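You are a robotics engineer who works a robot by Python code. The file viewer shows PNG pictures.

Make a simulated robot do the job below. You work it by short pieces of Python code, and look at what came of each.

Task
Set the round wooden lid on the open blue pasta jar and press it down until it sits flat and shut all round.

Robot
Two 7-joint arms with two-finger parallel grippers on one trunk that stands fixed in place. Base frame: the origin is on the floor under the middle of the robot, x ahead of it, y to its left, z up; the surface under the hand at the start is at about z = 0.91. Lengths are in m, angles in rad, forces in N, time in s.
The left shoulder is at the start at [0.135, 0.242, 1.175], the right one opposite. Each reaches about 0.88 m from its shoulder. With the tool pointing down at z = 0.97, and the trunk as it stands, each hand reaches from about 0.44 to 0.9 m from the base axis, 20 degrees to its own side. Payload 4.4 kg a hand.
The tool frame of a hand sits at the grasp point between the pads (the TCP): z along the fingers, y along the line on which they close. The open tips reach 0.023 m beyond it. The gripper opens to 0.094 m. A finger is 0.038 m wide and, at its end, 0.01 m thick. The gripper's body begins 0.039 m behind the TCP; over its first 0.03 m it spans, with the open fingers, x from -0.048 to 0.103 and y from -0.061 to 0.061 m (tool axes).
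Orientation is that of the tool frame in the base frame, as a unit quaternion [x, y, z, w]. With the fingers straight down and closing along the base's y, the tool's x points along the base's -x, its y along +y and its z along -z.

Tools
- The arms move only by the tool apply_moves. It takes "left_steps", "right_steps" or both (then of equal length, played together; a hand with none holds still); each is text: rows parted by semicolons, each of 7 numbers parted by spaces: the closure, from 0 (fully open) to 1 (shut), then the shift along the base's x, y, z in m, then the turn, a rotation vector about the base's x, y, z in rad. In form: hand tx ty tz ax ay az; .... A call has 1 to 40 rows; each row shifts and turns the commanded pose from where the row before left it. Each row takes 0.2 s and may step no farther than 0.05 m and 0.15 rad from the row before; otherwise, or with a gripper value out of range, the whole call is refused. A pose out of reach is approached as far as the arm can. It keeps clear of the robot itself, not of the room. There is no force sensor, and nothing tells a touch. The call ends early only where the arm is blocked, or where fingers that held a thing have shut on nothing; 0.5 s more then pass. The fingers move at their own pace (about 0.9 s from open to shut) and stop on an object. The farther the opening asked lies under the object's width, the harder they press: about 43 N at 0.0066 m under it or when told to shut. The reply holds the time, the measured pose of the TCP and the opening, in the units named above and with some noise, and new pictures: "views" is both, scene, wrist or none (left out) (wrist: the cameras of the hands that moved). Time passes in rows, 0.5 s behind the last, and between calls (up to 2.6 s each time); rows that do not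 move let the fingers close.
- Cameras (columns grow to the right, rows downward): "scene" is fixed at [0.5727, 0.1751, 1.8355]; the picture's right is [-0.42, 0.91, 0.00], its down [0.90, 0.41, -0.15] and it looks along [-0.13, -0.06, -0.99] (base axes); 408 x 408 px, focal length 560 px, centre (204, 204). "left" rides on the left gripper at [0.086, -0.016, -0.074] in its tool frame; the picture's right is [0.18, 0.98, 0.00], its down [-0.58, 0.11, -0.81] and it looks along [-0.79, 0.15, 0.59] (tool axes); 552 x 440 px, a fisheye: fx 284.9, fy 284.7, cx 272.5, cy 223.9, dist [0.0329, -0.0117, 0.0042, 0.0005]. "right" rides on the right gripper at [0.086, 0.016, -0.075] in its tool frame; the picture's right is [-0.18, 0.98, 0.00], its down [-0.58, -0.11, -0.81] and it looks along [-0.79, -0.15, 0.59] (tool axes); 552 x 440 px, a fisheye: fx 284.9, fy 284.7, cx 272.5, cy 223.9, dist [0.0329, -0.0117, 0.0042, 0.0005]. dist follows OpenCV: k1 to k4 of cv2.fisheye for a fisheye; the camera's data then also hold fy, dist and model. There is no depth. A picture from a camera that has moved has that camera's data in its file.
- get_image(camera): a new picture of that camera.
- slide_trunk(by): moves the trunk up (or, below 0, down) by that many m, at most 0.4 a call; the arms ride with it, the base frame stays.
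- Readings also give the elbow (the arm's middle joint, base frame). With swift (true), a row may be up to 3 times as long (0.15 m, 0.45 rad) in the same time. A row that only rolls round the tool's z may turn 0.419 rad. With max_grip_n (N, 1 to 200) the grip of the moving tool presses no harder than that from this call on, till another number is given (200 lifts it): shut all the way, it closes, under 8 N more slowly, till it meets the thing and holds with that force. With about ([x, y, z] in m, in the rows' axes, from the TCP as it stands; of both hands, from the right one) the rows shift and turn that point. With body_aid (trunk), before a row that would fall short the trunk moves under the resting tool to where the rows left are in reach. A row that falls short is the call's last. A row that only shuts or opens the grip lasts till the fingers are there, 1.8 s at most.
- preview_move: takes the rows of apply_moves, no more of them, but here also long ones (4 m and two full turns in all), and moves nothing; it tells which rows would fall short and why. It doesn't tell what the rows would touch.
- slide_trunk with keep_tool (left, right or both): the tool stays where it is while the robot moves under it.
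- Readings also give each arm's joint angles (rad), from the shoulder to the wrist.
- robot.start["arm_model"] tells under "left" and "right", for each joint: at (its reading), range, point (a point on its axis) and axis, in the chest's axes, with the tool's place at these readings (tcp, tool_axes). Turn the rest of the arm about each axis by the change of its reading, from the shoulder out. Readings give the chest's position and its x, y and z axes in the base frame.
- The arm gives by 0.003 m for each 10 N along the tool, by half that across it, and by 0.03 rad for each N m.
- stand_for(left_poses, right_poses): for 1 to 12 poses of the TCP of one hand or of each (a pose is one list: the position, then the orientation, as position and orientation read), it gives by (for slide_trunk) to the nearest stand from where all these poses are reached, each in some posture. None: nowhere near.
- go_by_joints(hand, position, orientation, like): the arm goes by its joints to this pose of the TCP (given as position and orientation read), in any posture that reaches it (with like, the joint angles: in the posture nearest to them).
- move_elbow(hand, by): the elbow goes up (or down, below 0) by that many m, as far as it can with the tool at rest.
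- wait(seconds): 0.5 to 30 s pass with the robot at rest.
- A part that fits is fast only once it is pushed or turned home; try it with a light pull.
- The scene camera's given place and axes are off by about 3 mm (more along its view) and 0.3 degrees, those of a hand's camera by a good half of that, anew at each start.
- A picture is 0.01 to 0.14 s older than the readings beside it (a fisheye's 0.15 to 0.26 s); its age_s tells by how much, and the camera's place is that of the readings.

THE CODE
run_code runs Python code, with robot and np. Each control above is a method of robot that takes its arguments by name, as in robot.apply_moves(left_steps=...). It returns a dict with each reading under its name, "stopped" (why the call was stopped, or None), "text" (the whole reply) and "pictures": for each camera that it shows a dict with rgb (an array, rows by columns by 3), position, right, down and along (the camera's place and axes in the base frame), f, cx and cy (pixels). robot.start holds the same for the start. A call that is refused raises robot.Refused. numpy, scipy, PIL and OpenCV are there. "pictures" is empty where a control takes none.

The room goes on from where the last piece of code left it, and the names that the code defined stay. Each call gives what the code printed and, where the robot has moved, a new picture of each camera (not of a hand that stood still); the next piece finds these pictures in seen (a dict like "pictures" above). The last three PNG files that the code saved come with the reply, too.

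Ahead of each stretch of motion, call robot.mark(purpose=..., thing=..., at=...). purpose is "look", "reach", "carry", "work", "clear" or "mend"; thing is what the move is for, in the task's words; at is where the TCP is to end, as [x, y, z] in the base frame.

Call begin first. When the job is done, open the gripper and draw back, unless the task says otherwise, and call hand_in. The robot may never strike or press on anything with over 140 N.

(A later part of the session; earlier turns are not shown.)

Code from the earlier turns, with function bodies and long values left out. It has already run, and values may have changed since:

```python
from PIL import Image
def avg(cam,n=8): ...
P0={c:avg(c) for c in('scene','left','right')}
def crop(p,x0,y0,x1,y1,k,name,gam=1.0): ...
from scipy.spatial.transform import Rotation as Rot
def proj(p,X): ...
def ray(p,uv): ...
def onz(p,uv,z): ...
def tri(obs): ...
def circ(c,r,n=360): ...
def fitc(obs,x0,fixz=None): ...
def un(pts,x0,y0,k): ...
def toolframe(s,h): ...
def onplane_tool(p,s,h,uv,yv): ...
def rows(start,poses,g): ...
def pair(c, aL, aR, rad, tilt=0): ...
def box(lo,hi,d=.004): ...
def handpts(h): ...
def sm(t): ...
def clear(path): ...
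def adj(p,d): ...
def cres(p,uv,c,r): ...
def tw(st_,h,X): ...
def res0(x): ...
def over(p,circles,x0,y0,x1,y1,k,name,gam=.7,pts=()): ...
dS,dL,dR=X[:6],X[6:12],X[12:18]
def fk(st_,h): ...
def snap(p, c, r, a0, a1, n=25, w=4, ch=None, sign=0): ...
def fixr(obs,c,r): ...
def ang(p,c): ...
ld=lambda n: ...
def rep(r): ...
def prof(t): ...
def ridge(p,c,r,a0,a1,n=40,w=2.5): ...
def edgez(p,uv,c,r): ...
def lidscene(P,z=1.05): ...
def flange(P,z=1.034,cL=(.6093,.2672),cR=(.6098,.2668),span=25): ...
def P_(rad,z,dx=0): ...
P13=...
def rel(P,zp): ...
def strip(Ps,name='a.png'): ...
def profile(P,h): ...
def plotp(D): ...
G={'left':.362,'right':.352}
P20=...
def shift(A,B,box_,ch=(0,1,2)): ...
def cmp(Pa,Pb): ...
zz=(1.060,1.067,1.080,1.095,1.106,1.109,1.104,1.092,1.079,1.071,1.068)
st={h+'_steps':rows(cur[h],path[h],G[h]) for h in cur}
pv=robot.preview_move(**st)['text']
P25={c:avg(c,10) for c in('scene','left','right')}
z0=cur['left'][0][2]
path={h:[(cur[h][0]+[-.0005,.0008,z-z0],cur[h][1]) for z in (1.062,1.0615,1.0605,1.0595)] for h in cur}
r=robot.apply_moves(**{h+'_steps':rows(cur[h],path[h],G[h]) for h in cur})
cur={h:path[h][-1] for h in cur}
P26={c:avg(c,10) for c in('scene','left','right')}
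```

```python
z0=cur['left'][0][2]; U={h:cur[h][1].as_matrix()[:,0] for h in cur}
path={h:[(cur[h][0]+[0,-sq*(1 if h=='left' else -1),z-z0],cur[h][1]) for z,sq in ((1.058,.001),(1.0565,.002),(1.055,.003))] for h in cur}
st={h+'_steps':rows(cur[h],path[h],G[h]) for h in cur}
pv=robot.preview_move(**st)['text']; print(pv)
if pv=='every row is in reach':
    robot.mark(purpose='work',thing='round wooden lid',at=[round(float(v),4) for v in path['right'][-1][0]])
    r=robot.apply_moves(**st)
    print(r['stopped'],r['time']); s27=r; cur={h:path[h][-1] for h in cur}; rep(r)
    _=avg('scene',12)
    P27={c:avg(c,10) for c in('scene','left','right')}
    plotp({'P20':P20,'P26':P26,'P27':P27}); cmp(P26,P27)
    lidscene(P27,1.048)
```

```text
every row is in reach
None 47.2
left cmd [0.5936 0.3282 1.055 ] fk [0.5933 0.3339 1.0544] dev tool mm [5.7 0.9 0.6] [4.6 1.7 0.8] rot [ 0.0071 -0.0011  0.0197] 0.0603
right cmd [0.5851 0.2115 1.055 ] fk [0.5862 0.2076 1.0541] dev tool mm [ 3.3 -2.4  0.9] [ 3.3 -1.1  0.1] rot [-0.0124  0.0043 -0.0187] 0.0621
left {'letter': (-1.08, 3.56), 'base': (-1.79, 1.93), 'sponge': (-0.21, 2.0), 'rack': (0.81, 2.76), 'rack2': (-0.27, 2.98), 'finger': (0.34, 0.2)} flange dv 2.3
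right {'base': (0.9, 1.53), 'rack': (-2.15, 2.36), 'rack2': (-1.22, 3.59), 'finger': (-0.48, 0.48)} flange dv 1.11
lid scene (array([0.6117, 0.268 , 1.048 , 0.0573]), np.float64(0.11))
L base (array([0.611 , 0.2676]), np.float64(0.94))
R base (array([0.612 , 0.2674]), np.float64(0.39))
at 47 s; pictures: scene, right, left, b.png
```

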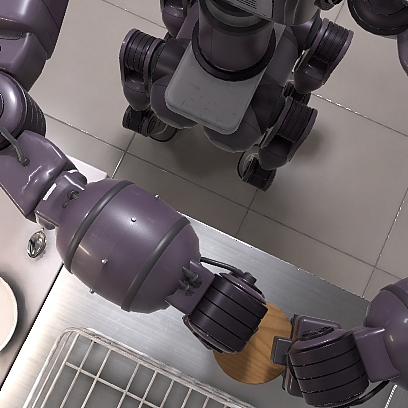

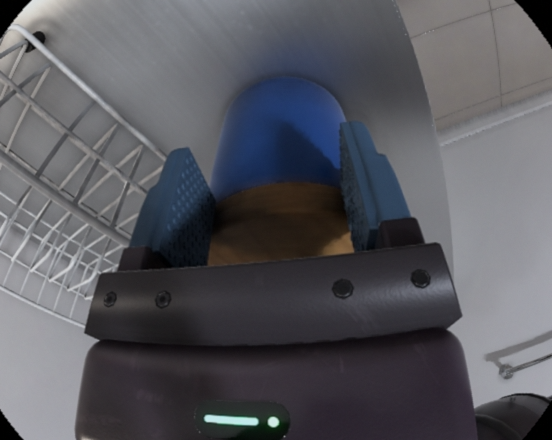

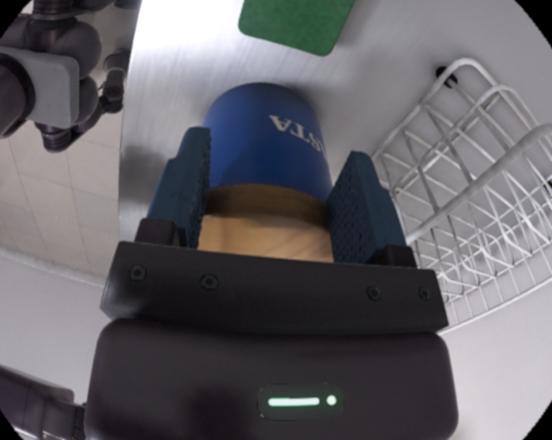

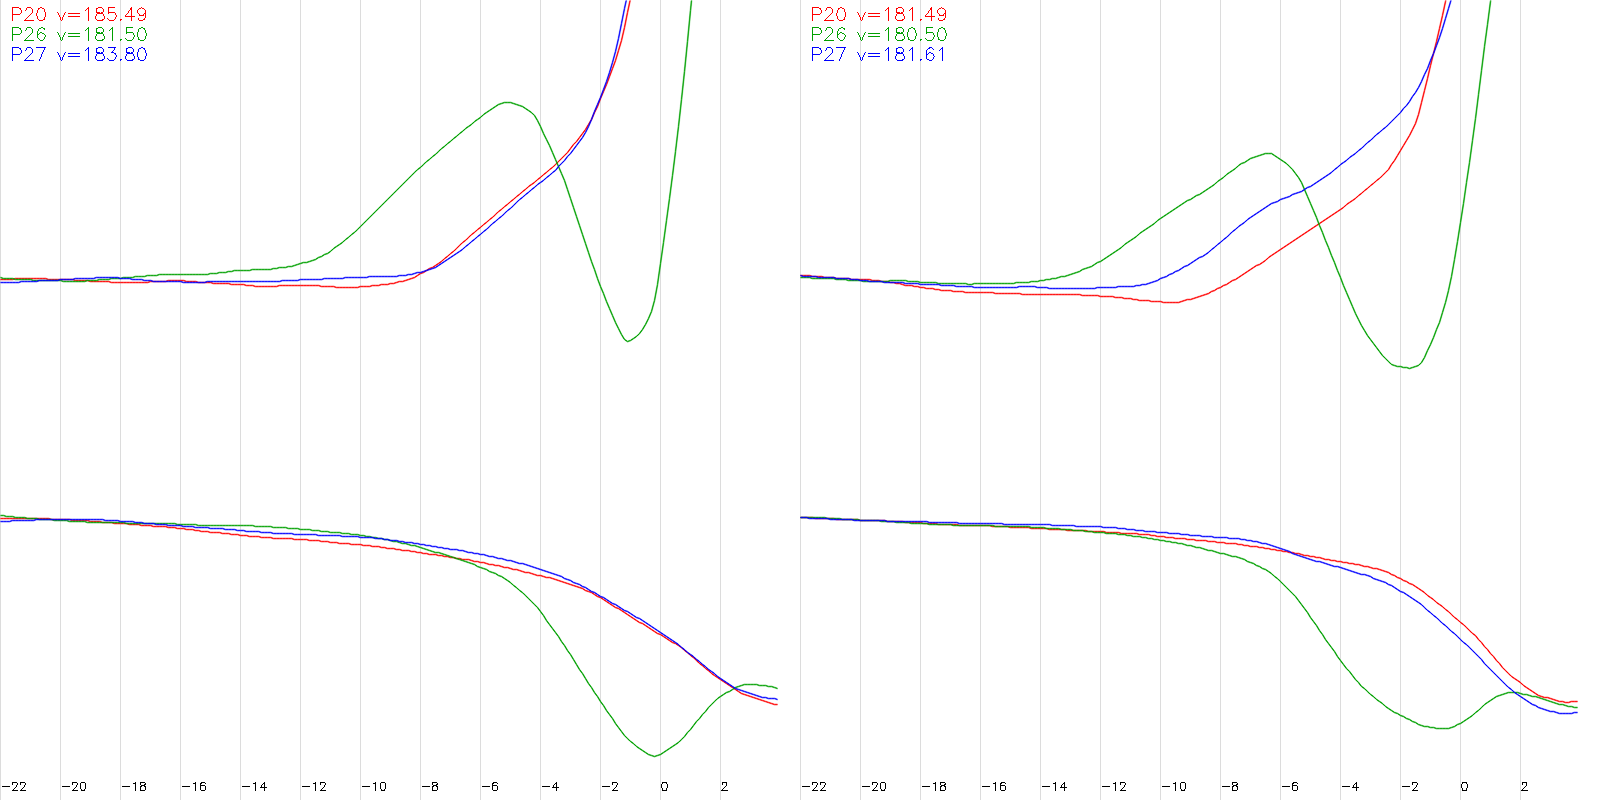

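```python
z0=cur['left'][0][2]
path={h:[(cur[h][0]+[0,0,z-z0-(.0005 if h=='right' else 0)],cur[h][1]) for z in (1.053,1.051,1.0492)] for h in cur}
r=robot.apply_moves(**{h+'_steps':rows(cur[h],path[h],G[h]) for h in cur})
print(r['stopped'],r['time']); s28=r; cur={h:path[h][-1] for h in cur}; rep(r)
_=avg('scene',12)
P28={c:avg(c,10) for c in('scene','left','right')}
plotp({'P20':P20,'P27':P27,'P28':P28}); cmp(P27,P28)
lidscene(P28,1.048)
```

```text
None 48.2
left cmd [0.5936 0.3282 1.0492] fk [0.5933 0.3335 1.052 ] dev tool mm [ 5.2  0.9 -2.8] [ 4.  2. -2.] rot [ 0.0073 -0.0086  0.0187] 0.0609
right cmd [0.5851 0.2115 1.0487] fk [0.5851 0.2078 1.0507] dev tool mm [ 3.5 -1.4 -2. ] [ 3.2 -1.9 -3.7] rot [-0.0099 -0.0006 -0.0181] 0.0625
left {'letter': (-0.81, 1.46), 'base': (-1.59, 0.23), 'sponge': (-0.5, 0.15), 'rack': (0.57, 0.21), 'rack2': (-0.02, 0.31), 'finger': (0.09, 0.14)} flange dv 3.21
right {'base': (1.33, 0.82), 'rack': (-1.31, 1.26), 'rack2': (-0.33, 1.89), 'finger': (-0.43, 0.23)} flange dv 2.5
lid scene (array([0.6117, 0.2676, 1.048 , 0.0573]), np.float64(0.1))
L base (array([0.6098, 0.2682]), np.float64(1.11))
R base (array([0.6115, 0.2681]), np.float64(0.41))
at 48 s; pictures: scene, right, left, b.png
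```

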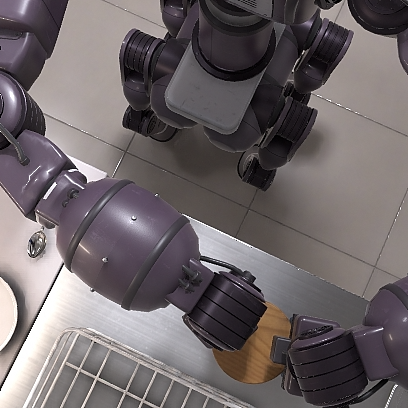

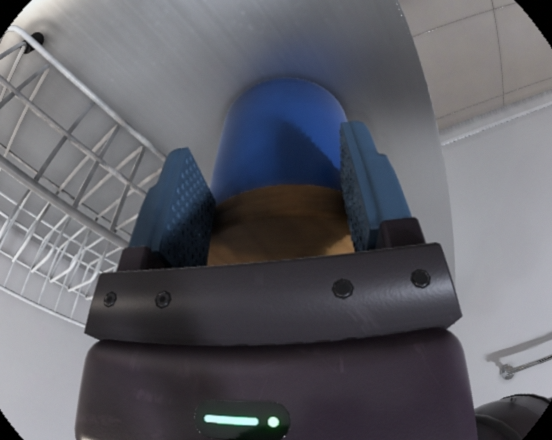

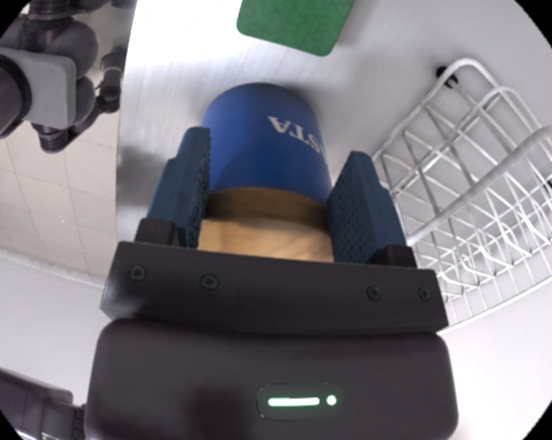

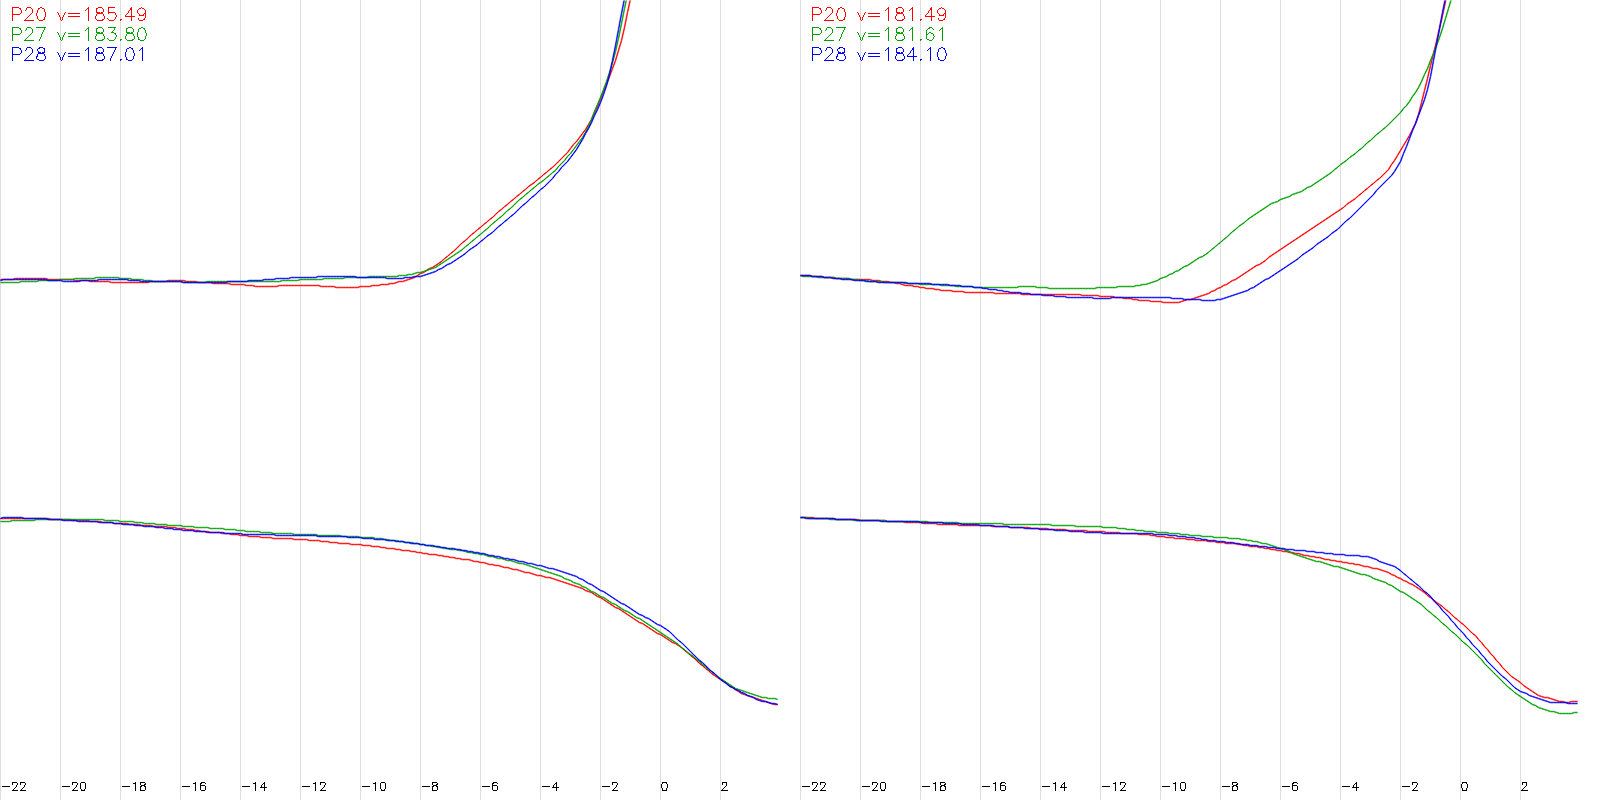

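```python
path={h:[(np.array([*cur[h][0][:2],z]),cur[h][1]) for z in (1.051,1.0525,1.0525)] for h in cur}
r=robot.apply_moves(**{h+'_steps':rows(cur[h],path[h],G[h]) for h in cur})
print(r['stopped'],r['time']); s29=r; cur={h:path[h][-1] for h in cur}; rep(r)
_=avg('scene',12)
P29={c:avg(c,10) for c in('scene','left','right')}
plotp({'P20':P20,'P27':P27,'P28':P28,'P29':P29}); cmp(P28,P29)
lidscene(P29,1.048)
```

```text
None 48.8
left cmd [0.5936 0.3282 1.0525] fk [0.5946 0.333  1.0501] dev tool mm [4.5 2.1 2.4] [3.9 2.  1.4] rot [ 0.0066 -0.0032  0.02  ] 0.0613
right cmd [0.5851 0.2115 1.0525] fk [0.5872 0.2082 1.0516] dev tool mm [ 2.3 -3.2  0.9] [ 3.1 -2.1  0.1] rot [-0.0113 -0.0002 -0.0162] 0.0621
left {'letter': (0.6, 0.59), 'base': (0.44, 0.34), 'sponge': (0.75, 0.25), 'rack': (1.12, 0.39), 'rack2': (1.19, 0.76), 'finger': (0.25, 0.13)} flange dv 1.04
right {'base': (-0.35, 0.73), 'rack': (-0.51, 0.05), 'rack2': (-0.72, 0.56), 'finger': (0.06, 0.03)} flange dv 1.0
lid scene (array([0.6117, 0.2676, 1.048 , 0.0573]), np.float64(0.07))
L base (array([0.6116, 0.2671]), np.float64(1.03))
R base (array([0.6114, 0.2669]), np.float64(0.39))
at 49 s; pictures: scene, b.png
```

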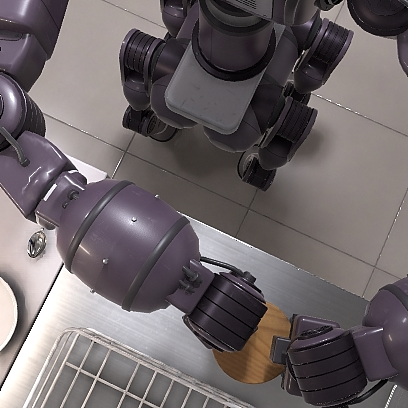

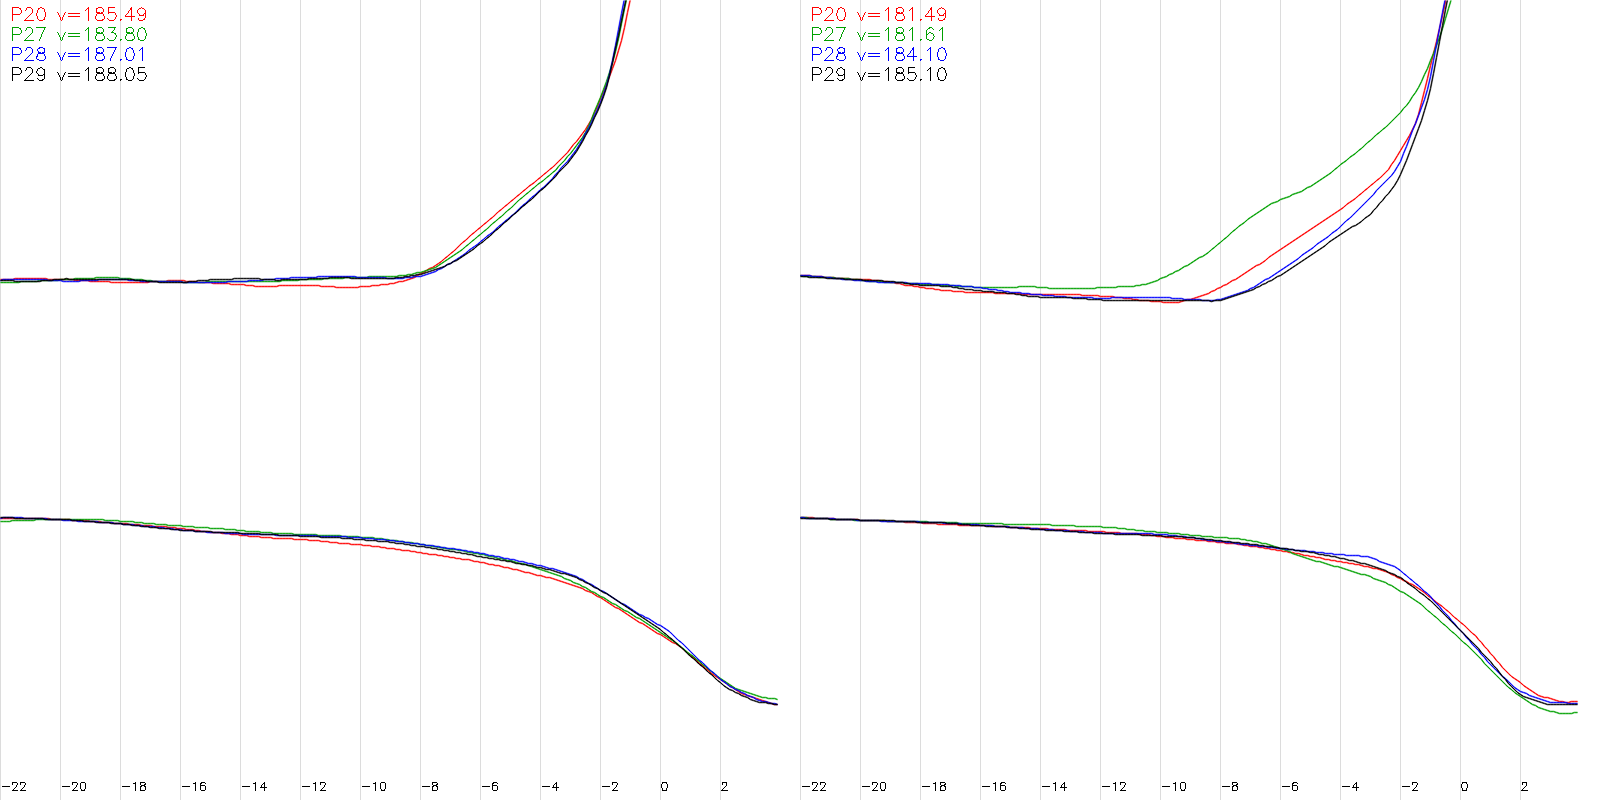

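```python
r=robot.wait(seconds=0.5); s30=r; print(r['time'],r['chest position'],r['chest axes'][0]); rep(r)
P30={c:avg(c,10) for c in('scene','left','right')}
cmp(P29,P30); plotp({'P20':P20,'P27':P27,'P29':P29,'P30':P30}); lidscene(P30,1.048)
```

```text
49.3 [0.0986, 0.0005, 1.1762] [0.9656, 0.0, -0.26]
left cmd [0.5936 0.3282 1.0525] fk [0.5948 0.3335 1.0502] dev tool mm [4.9 2.3 2.3] [3.9 2.  1.3] rot [ 0.0078 -0.0014  0.0212] 0.0613
right cmd [0.5851 0.2115 1.0525] fk [0.5871 0.2079 1.0504] dev tool mm [ 2.6 -3.2  2.1] [ 3.1 -2.1  0. ] rot [-0.0146  0.001  -0.0159] 0.0621
left {'letter': (0.28, 0.21), 'base': (0.32, 0.35), 'sponge': (0.32, 0.39), 'rack': (0.25, 0.63), 'rack2': (0.16, 0.79), 'finger': (0.04, 0.03)} flange dv -0.13
right {'base': (-0.16, 0.31), 'rack': (0.32, 0.1), 'rack2': (0.01, 0.12), 'finger': (0.02, 0.03)} flange dv -0.06
lid scene (array([0.6117, 0.2676, 1.048 , 0.0573]), np.float64(0.08))
L base (array([0.6117, 0.267 ]), np.float64(0.96))
R base (array([0.6115, 0.2671]), np.float64(0.4))
at 49 s; pictures: scene, b.png
```

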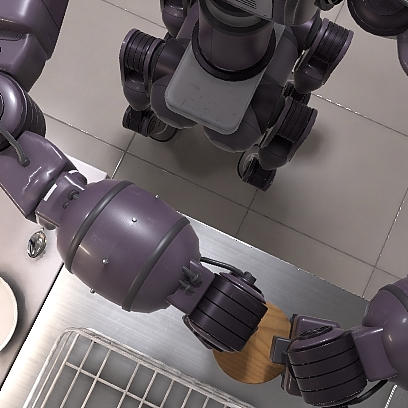

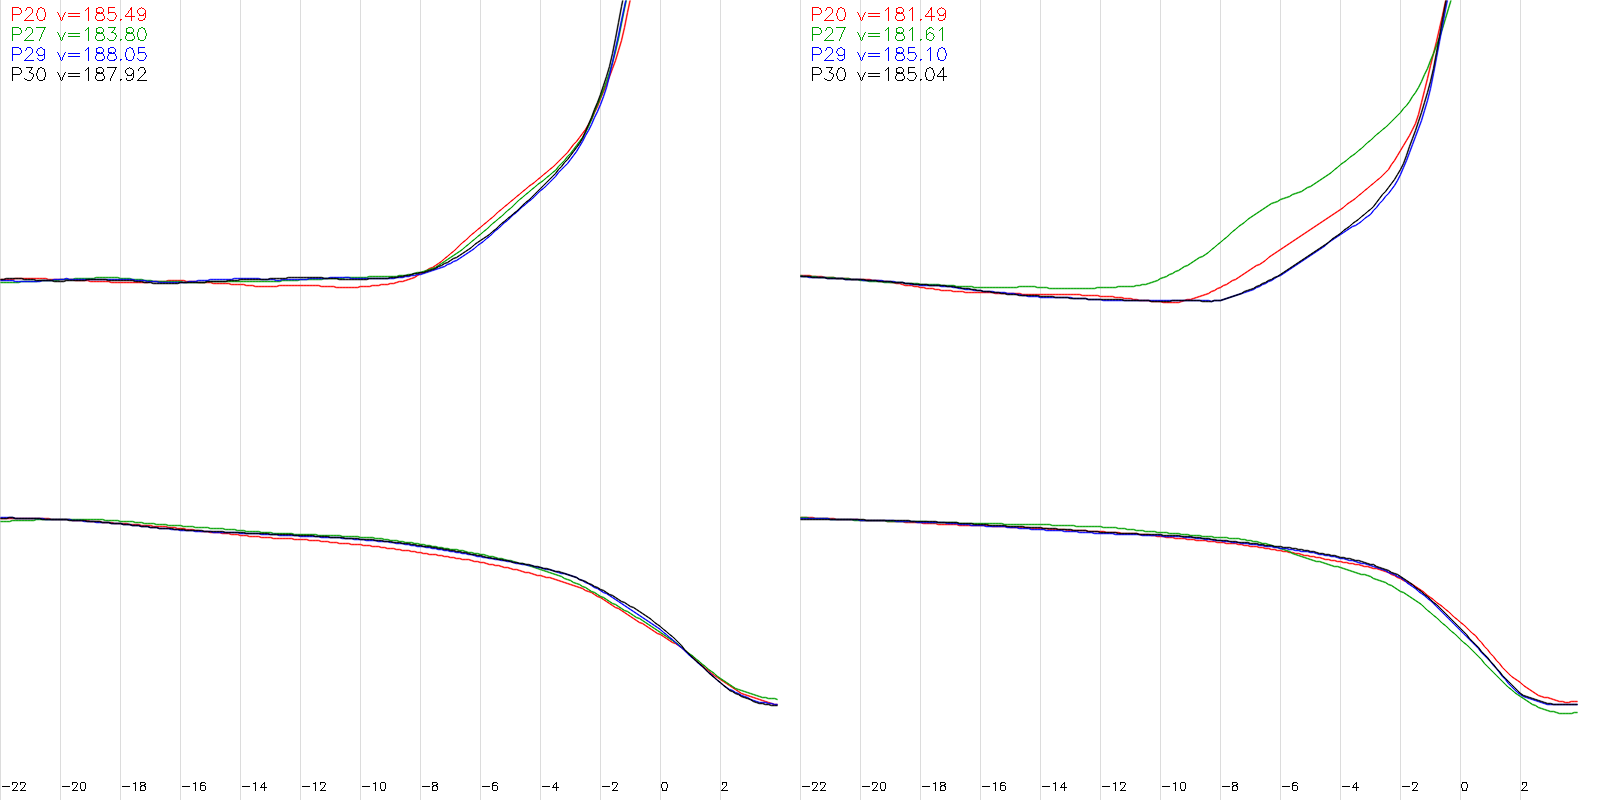

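```python
c0=np.array([.6112,.2682,0])
def turn(h,deg,dz):
    Rz=Rot.from_rotvec([0,0,np.radians(deg)]); return (c0+Rz.apply(cur[h][0]-c0)+[0,0,dz],Rz*cur[h][1])
path={h:[turn(h,d,-.0005) for d in(-.6,-1.8,-3)] for h in cur}
st={h+'_steps':rows(cur[h],path[h],G[h]) for h in cur}
pv=robot.preview_move(**st)['text']; print(pv)
if pv=='every row is in reach':
    robot.mark(purpose='work',thing='round wooden lid',at=[round(float(v),4) for v in path['right'][-1][0]])
    r=robot.apply_moves(**st)
    print(r['stopped'],r['time']); s31=r; cur={h:path[h][-1] for h in cur}; rep(r)
    _=avg('scene',12)
    P31={c:avg(c,10) for c in('scene','left','right')}
    Image.fromarray(np.hstack([crop(P['left'],200,10,400,230,4,None,.6) for P in(P30,P31)])).save('a.png')
    plotp({'P20':P20,'P27':P27,'P30':P30,'P31':P31}); cmp(P30,P31); lidscene(P31,1.048)
```

```text
every row is in reach
None 50.2
left cmd [0.5968 0.329  1.052 ] fk [0.5978 0.3352 1.0503] dev tool mm [5.9 2.  1.7] [5.7 0.9 0.8] rot [ 0.0073 -0.0016  0.0233] 0.0606
right cmd [0.5821 0.213  1.052 ] fk [0.5845 0.2101 1.0503] dev tool mm [ 1.7 -3.4  1.7] [ 2.3 -2.2  0.3] rot [-0.0103 -0.0016 -0.0147] 0.0621
left {'letter': (-0.02, -0.14), 'base': (0.24, -0.16), 'sponge': (-5.82, -0.77), 'rack': (1.14, 1.08), 'rack2': (-5.77, 2.15), 'finger': (-0.16, -0.13)} flange dv -0.05
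right {'base': (0.08, 0.02), 'rack': (0.85, 1.57), 'rack2': (0.05, -2.58), 'finger': (-0.13, 0.18)} flange dv 0.02
lid scene (array([0.6114, 0.2681, 1.048 , 0.0574]), np.float64(0.19))
L base (array([0.611 , 0.2681]), np.float64(1.3))
R base (array([0.6113, 0.2684]), np.float64(0.42))
at 50 s; pictures: scene, right, left, a.png, b.png
```

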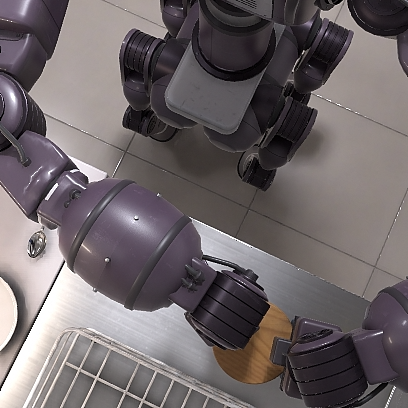

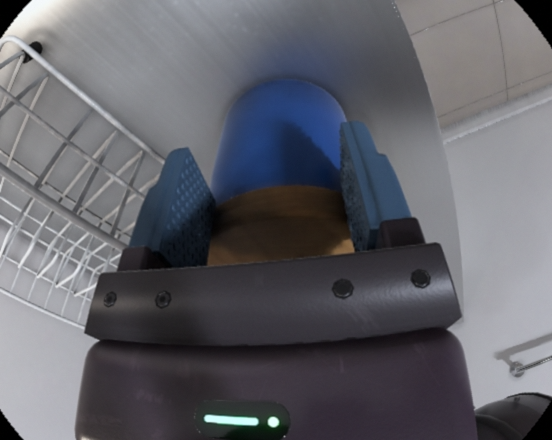

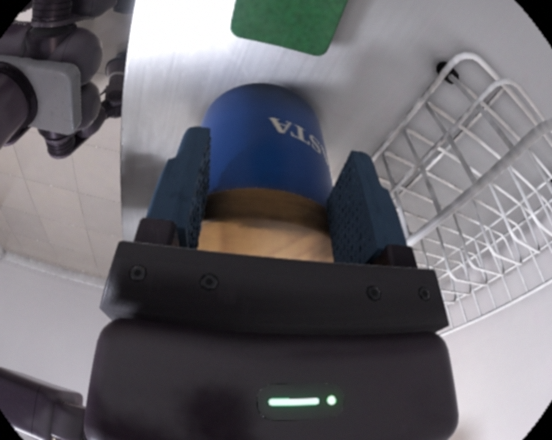

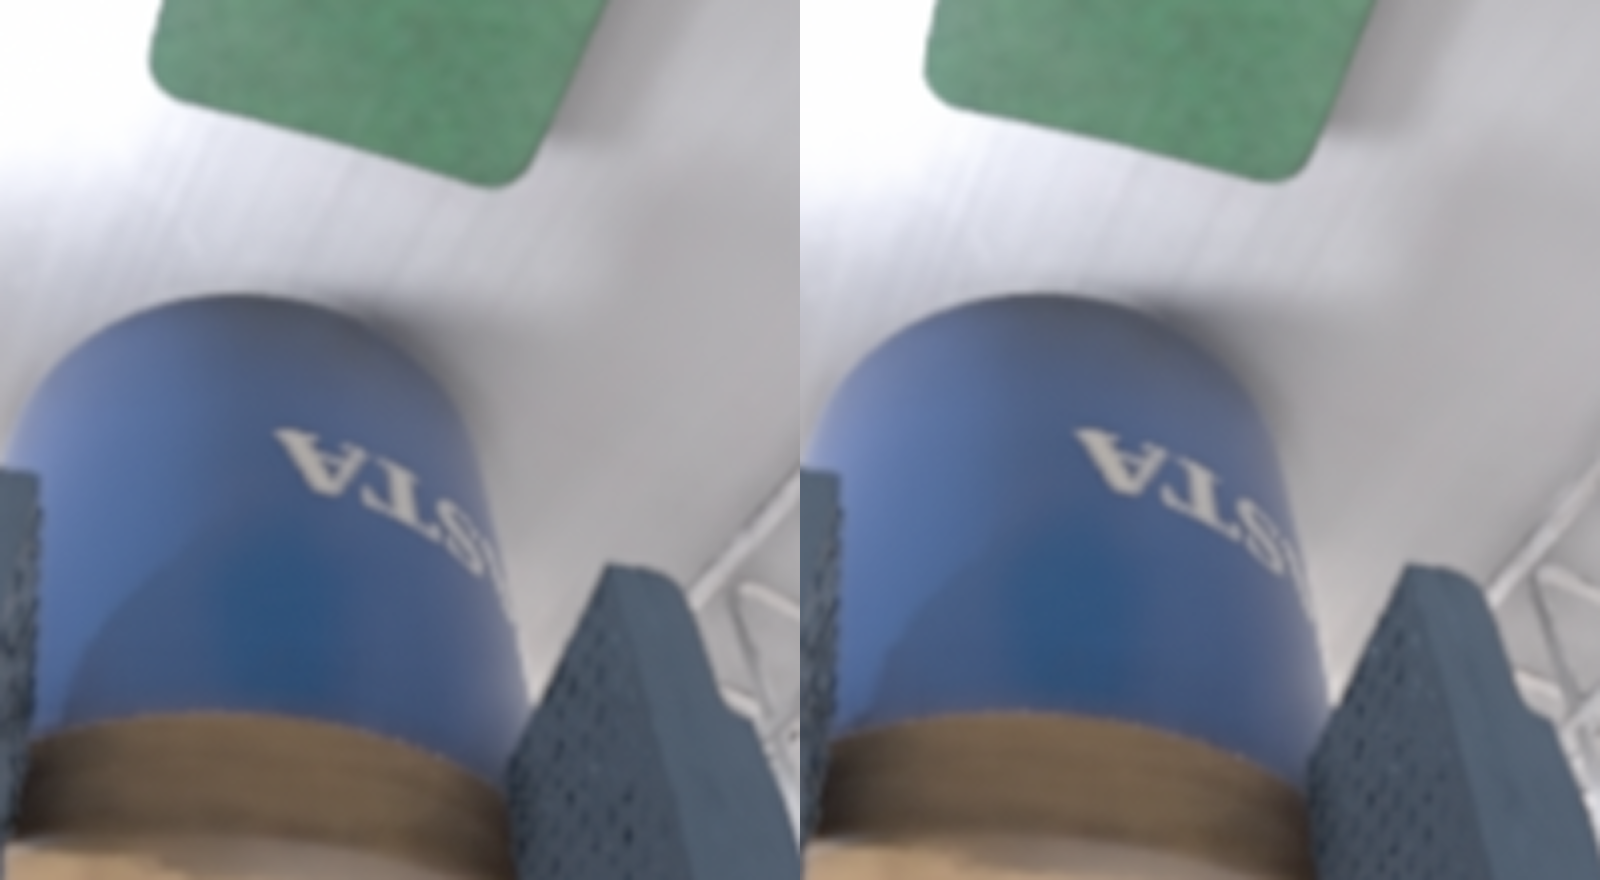

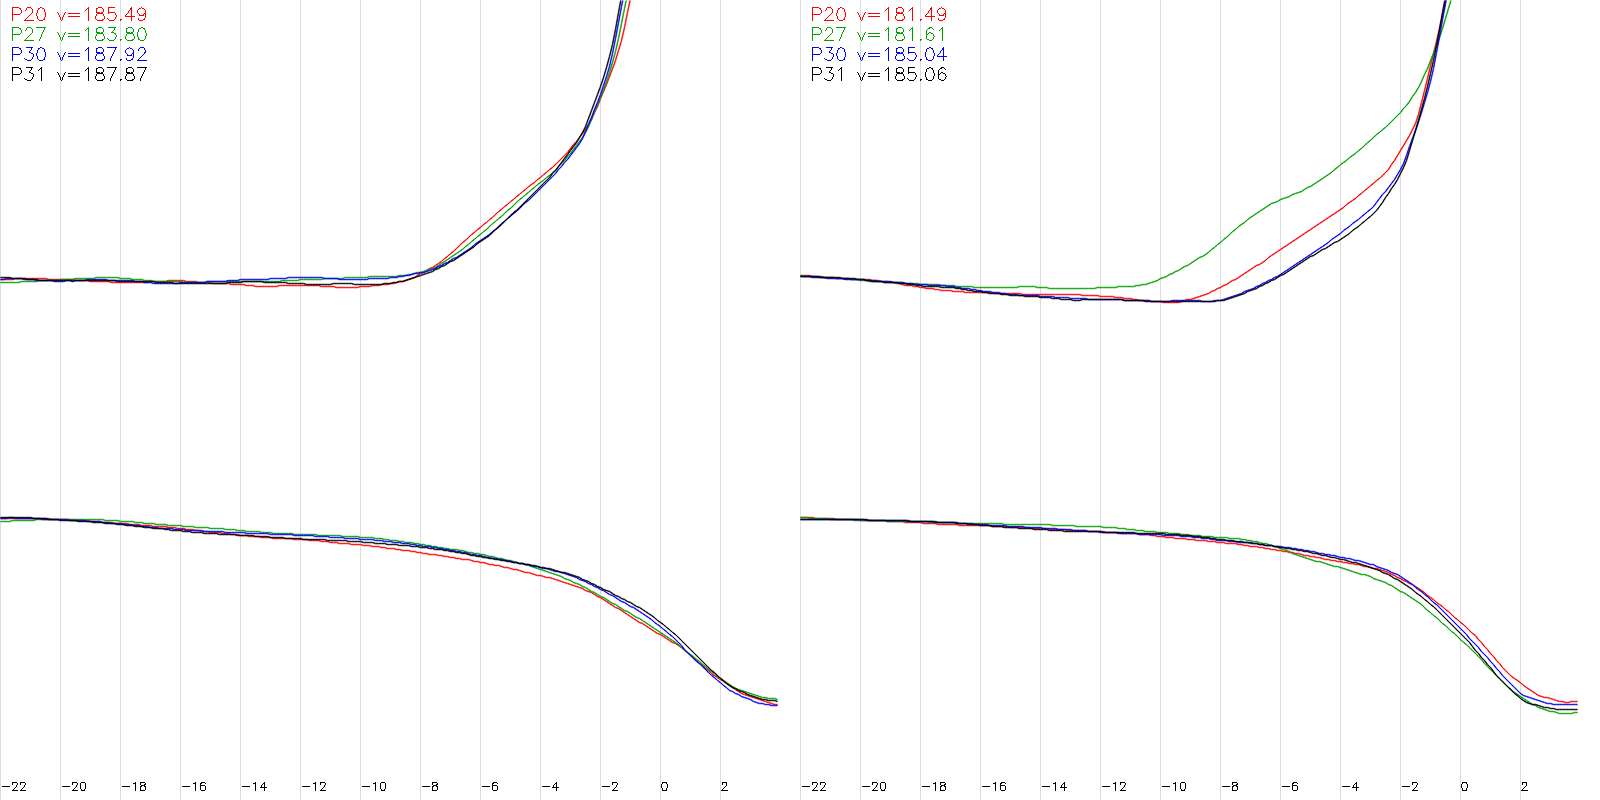

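```python
U={h:cur[h][1].as_matrix()[:,0] for h in cur}
ax=cur['left'][0]-cur['right'][0]; ax[2]=0; ax/=np.linalg.norm(ax)
Y=Rot.from_rotvec([0,0,np.radians(-3)]).apply([0,1,0]); sg={'left':1,'right':-1}
path={h:[(cur[h][0]+sg[h]*Y*a+U[h]*b+[0,0,z],cur[h][1]) for a,b,z in((.001,0,-.0012),(.003,.0005,-.0016),(.003,.003,-.0016),(.003,.006,-.0016))] for h in cur}
robot.mark(purpose='clear',thing='round wooden lid',at=[round(float(v),4) for v in path['right'][-1][0]])
r=robot.apply_moves(**{h+'_steps':rows(cur[h],path[h],G[h]) for h in cur})
print(r['stopped'],r['time']); s32=r; cur={h:path[h][-1] for h in cur}; rep(r)
P32={c:avg(c,10) for c in('scene','left','right')}
plotp({'P20':P20,'P31':P31,'P32':P32}); lidscene(P32,1.048); strip((P20,P31,P32))
```

```text
None 51.3
left cmd [0.5959 0.3379 1.0504] fk [0.5963 0.339  1.049 ] dev tool mm [1.  0.5 1.4] [ 0.7 -1.1  1.8] rot [-0.0005  0.0033  0.    ] 0.0602
right cmd [0.5795 0.2045 1.0504] fk [0.5805 0.2072 1.05  ] dev tool mm [-2.9  0.2  0.4] [-2.4  0.8  0.1] rot [ 0.0003 -0.004   0.0009] 0.0609
lid scene (array([0.6113, 0.2681, 1.048 , 0.0572]), np.float64(0.09))
L base (array([0.6093, 0.27  ]), np.float64(0.87))
R base (array([0.6104, 0.2665]), np.float64(0.45))
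at 51 s; pictures: scene, right, left, b.png, a.png
```

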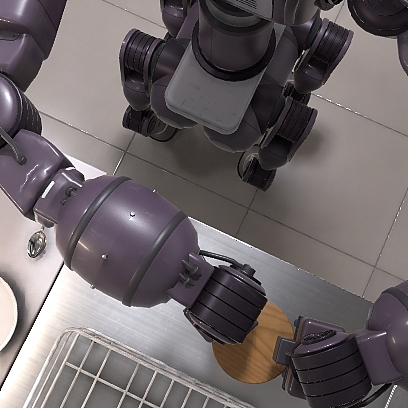

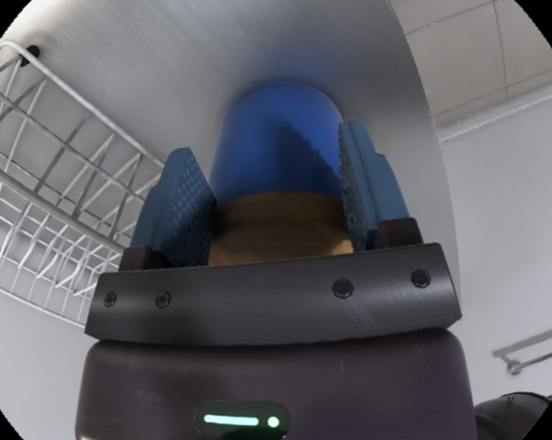

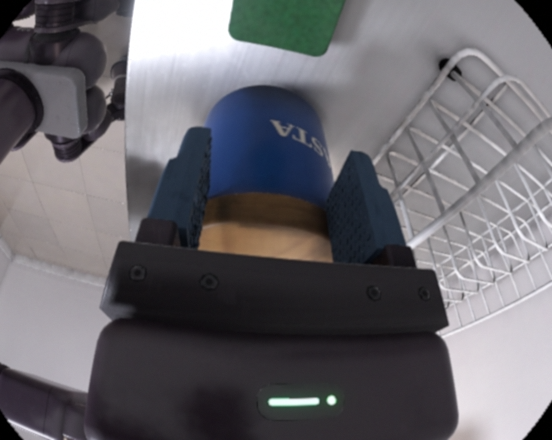

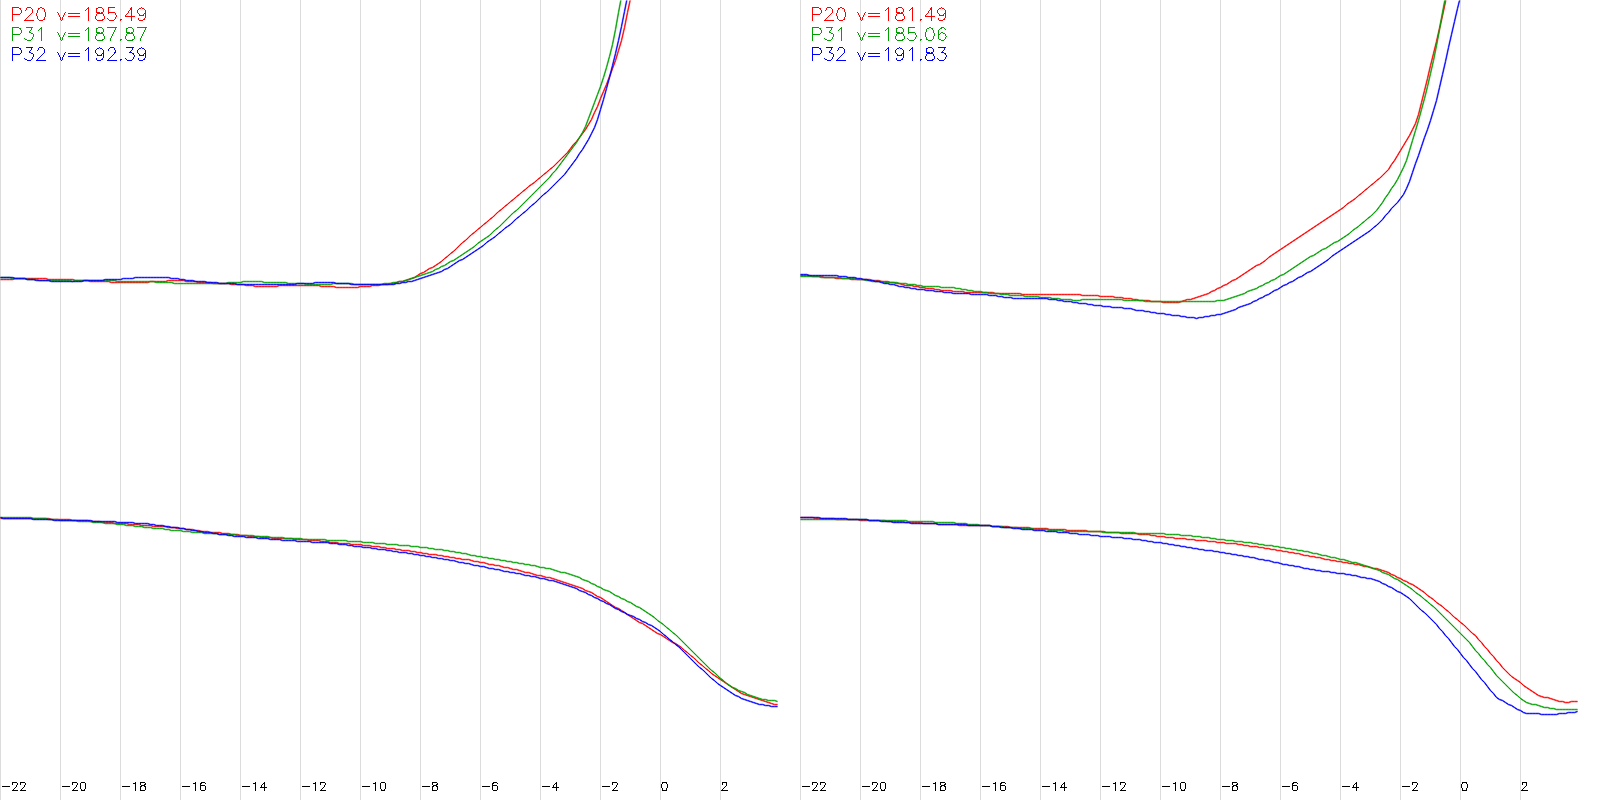

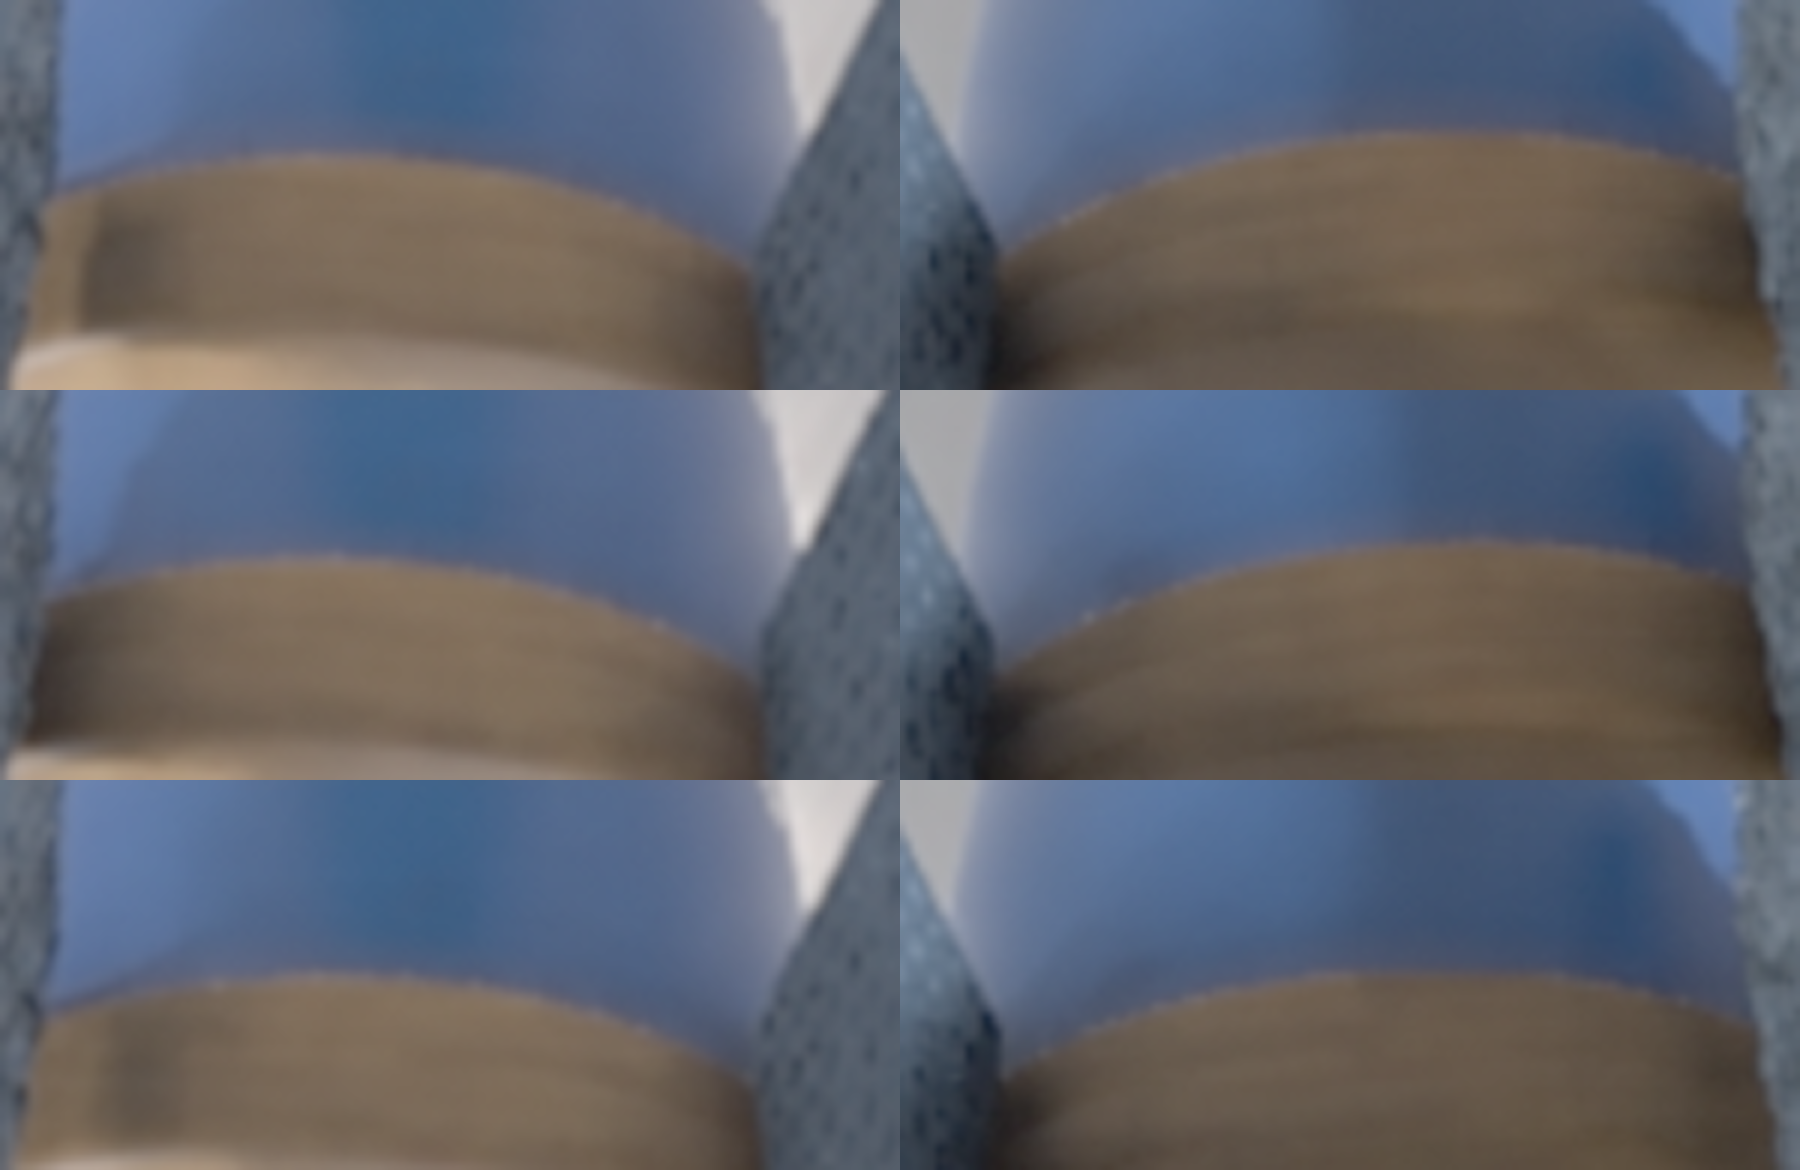

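```python
seq=((.006,0,0),(.018,.004,0),(.034,.018,.006),(.05,.042,.02),(.063,.07,.04),(.072,.094,.06),(.077,.11,.074),(.079,.116,.08))
path={h:[(cur[h][0]+U[h]*a+[-x,0,z],cur[h][1]) for a,z,x in seq] for h in cur}
st={h+'_steps':rows(cur[h],path[h],0) for h in cur}
pv=robot.preview_move(**st)['text']; print(pv)
if pv=='every row is in reach':
    robot.mark(purpose='clear',thing='round wooden lid',at=[round(float(v),4) for v in path['right'][-1][0]])
    r=robot.apply_moves(**st)
    print(r['text']); cur={h:path[h][-1] for h in cur}
    P33={c:avg(c,8) for c in('scene','left','right')}
    lidscene(P33,1.048)
    ims=[]
    for h,d in(('left',dL),('right',dR)):
        u=proj(adj(P33[h],d),[.611,.268,1.0])[0].astype(int); ims.append(crop(P33[h],u[0]-80,u[1]-80,u[0]+80,u[1]+90,5,None,.7))
    Image.fromarray(np.hstack(ims)).save('a.png')
    Image.fromarray(np.hstack([crop(P['scene'],0,0,408,408,2,None) for P in(P0,P33)])).save('b.png')
```

```text
every row is in reach
time: 53.4
left_position: [0.5014, 0.4162, 1.1646]
left_orientation: [0.644, 0.765, -0.001, -0.001]
left_width: 0.0941
left_joint angles: [1.264, 1.854, -0.747, 2.056, 1.93, -1.644, -0.771]
left_elbow: [0.2051, 0.5962, 1.2896]
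right_position: [0.4661, 0.1309, 1.1657]
right_orientation: [-0.546, 0.838, -0.001, 0.0]
right_width: 0.094
right_joint angles: [1.984, 0.429, -1.093, 1.766, -1.361, 1.737, -2.499]
right_elbow: [0.5125, -0.2075, 1.2662]
left joints allow a turn about the tool's z of: [2.094, -3.665]
right joints allow a turn about the tool's z of: [6.283, -0.524]
trunk travel left (down, up): [-0.185, 0.204]
chest position: [0.0985, 0.0005, 1.1762]
chest axes: [[0.9656, 0.0001, -0.2599], [-0.0001, 1.0, 0.0001], [0.2599, -0.0001, 0.9656]]
lid scene (array([0.6112, 0.2683, 1.048 , 0.0572]), np.float64(0.07))
L base (array([0.61  , 0.2649]), np.float64(0.54))
R base (array([0.6115, 0.2682]), np.float64(0.13))
at 53 s; pictures: scene, right, left, a.png, b.png
```

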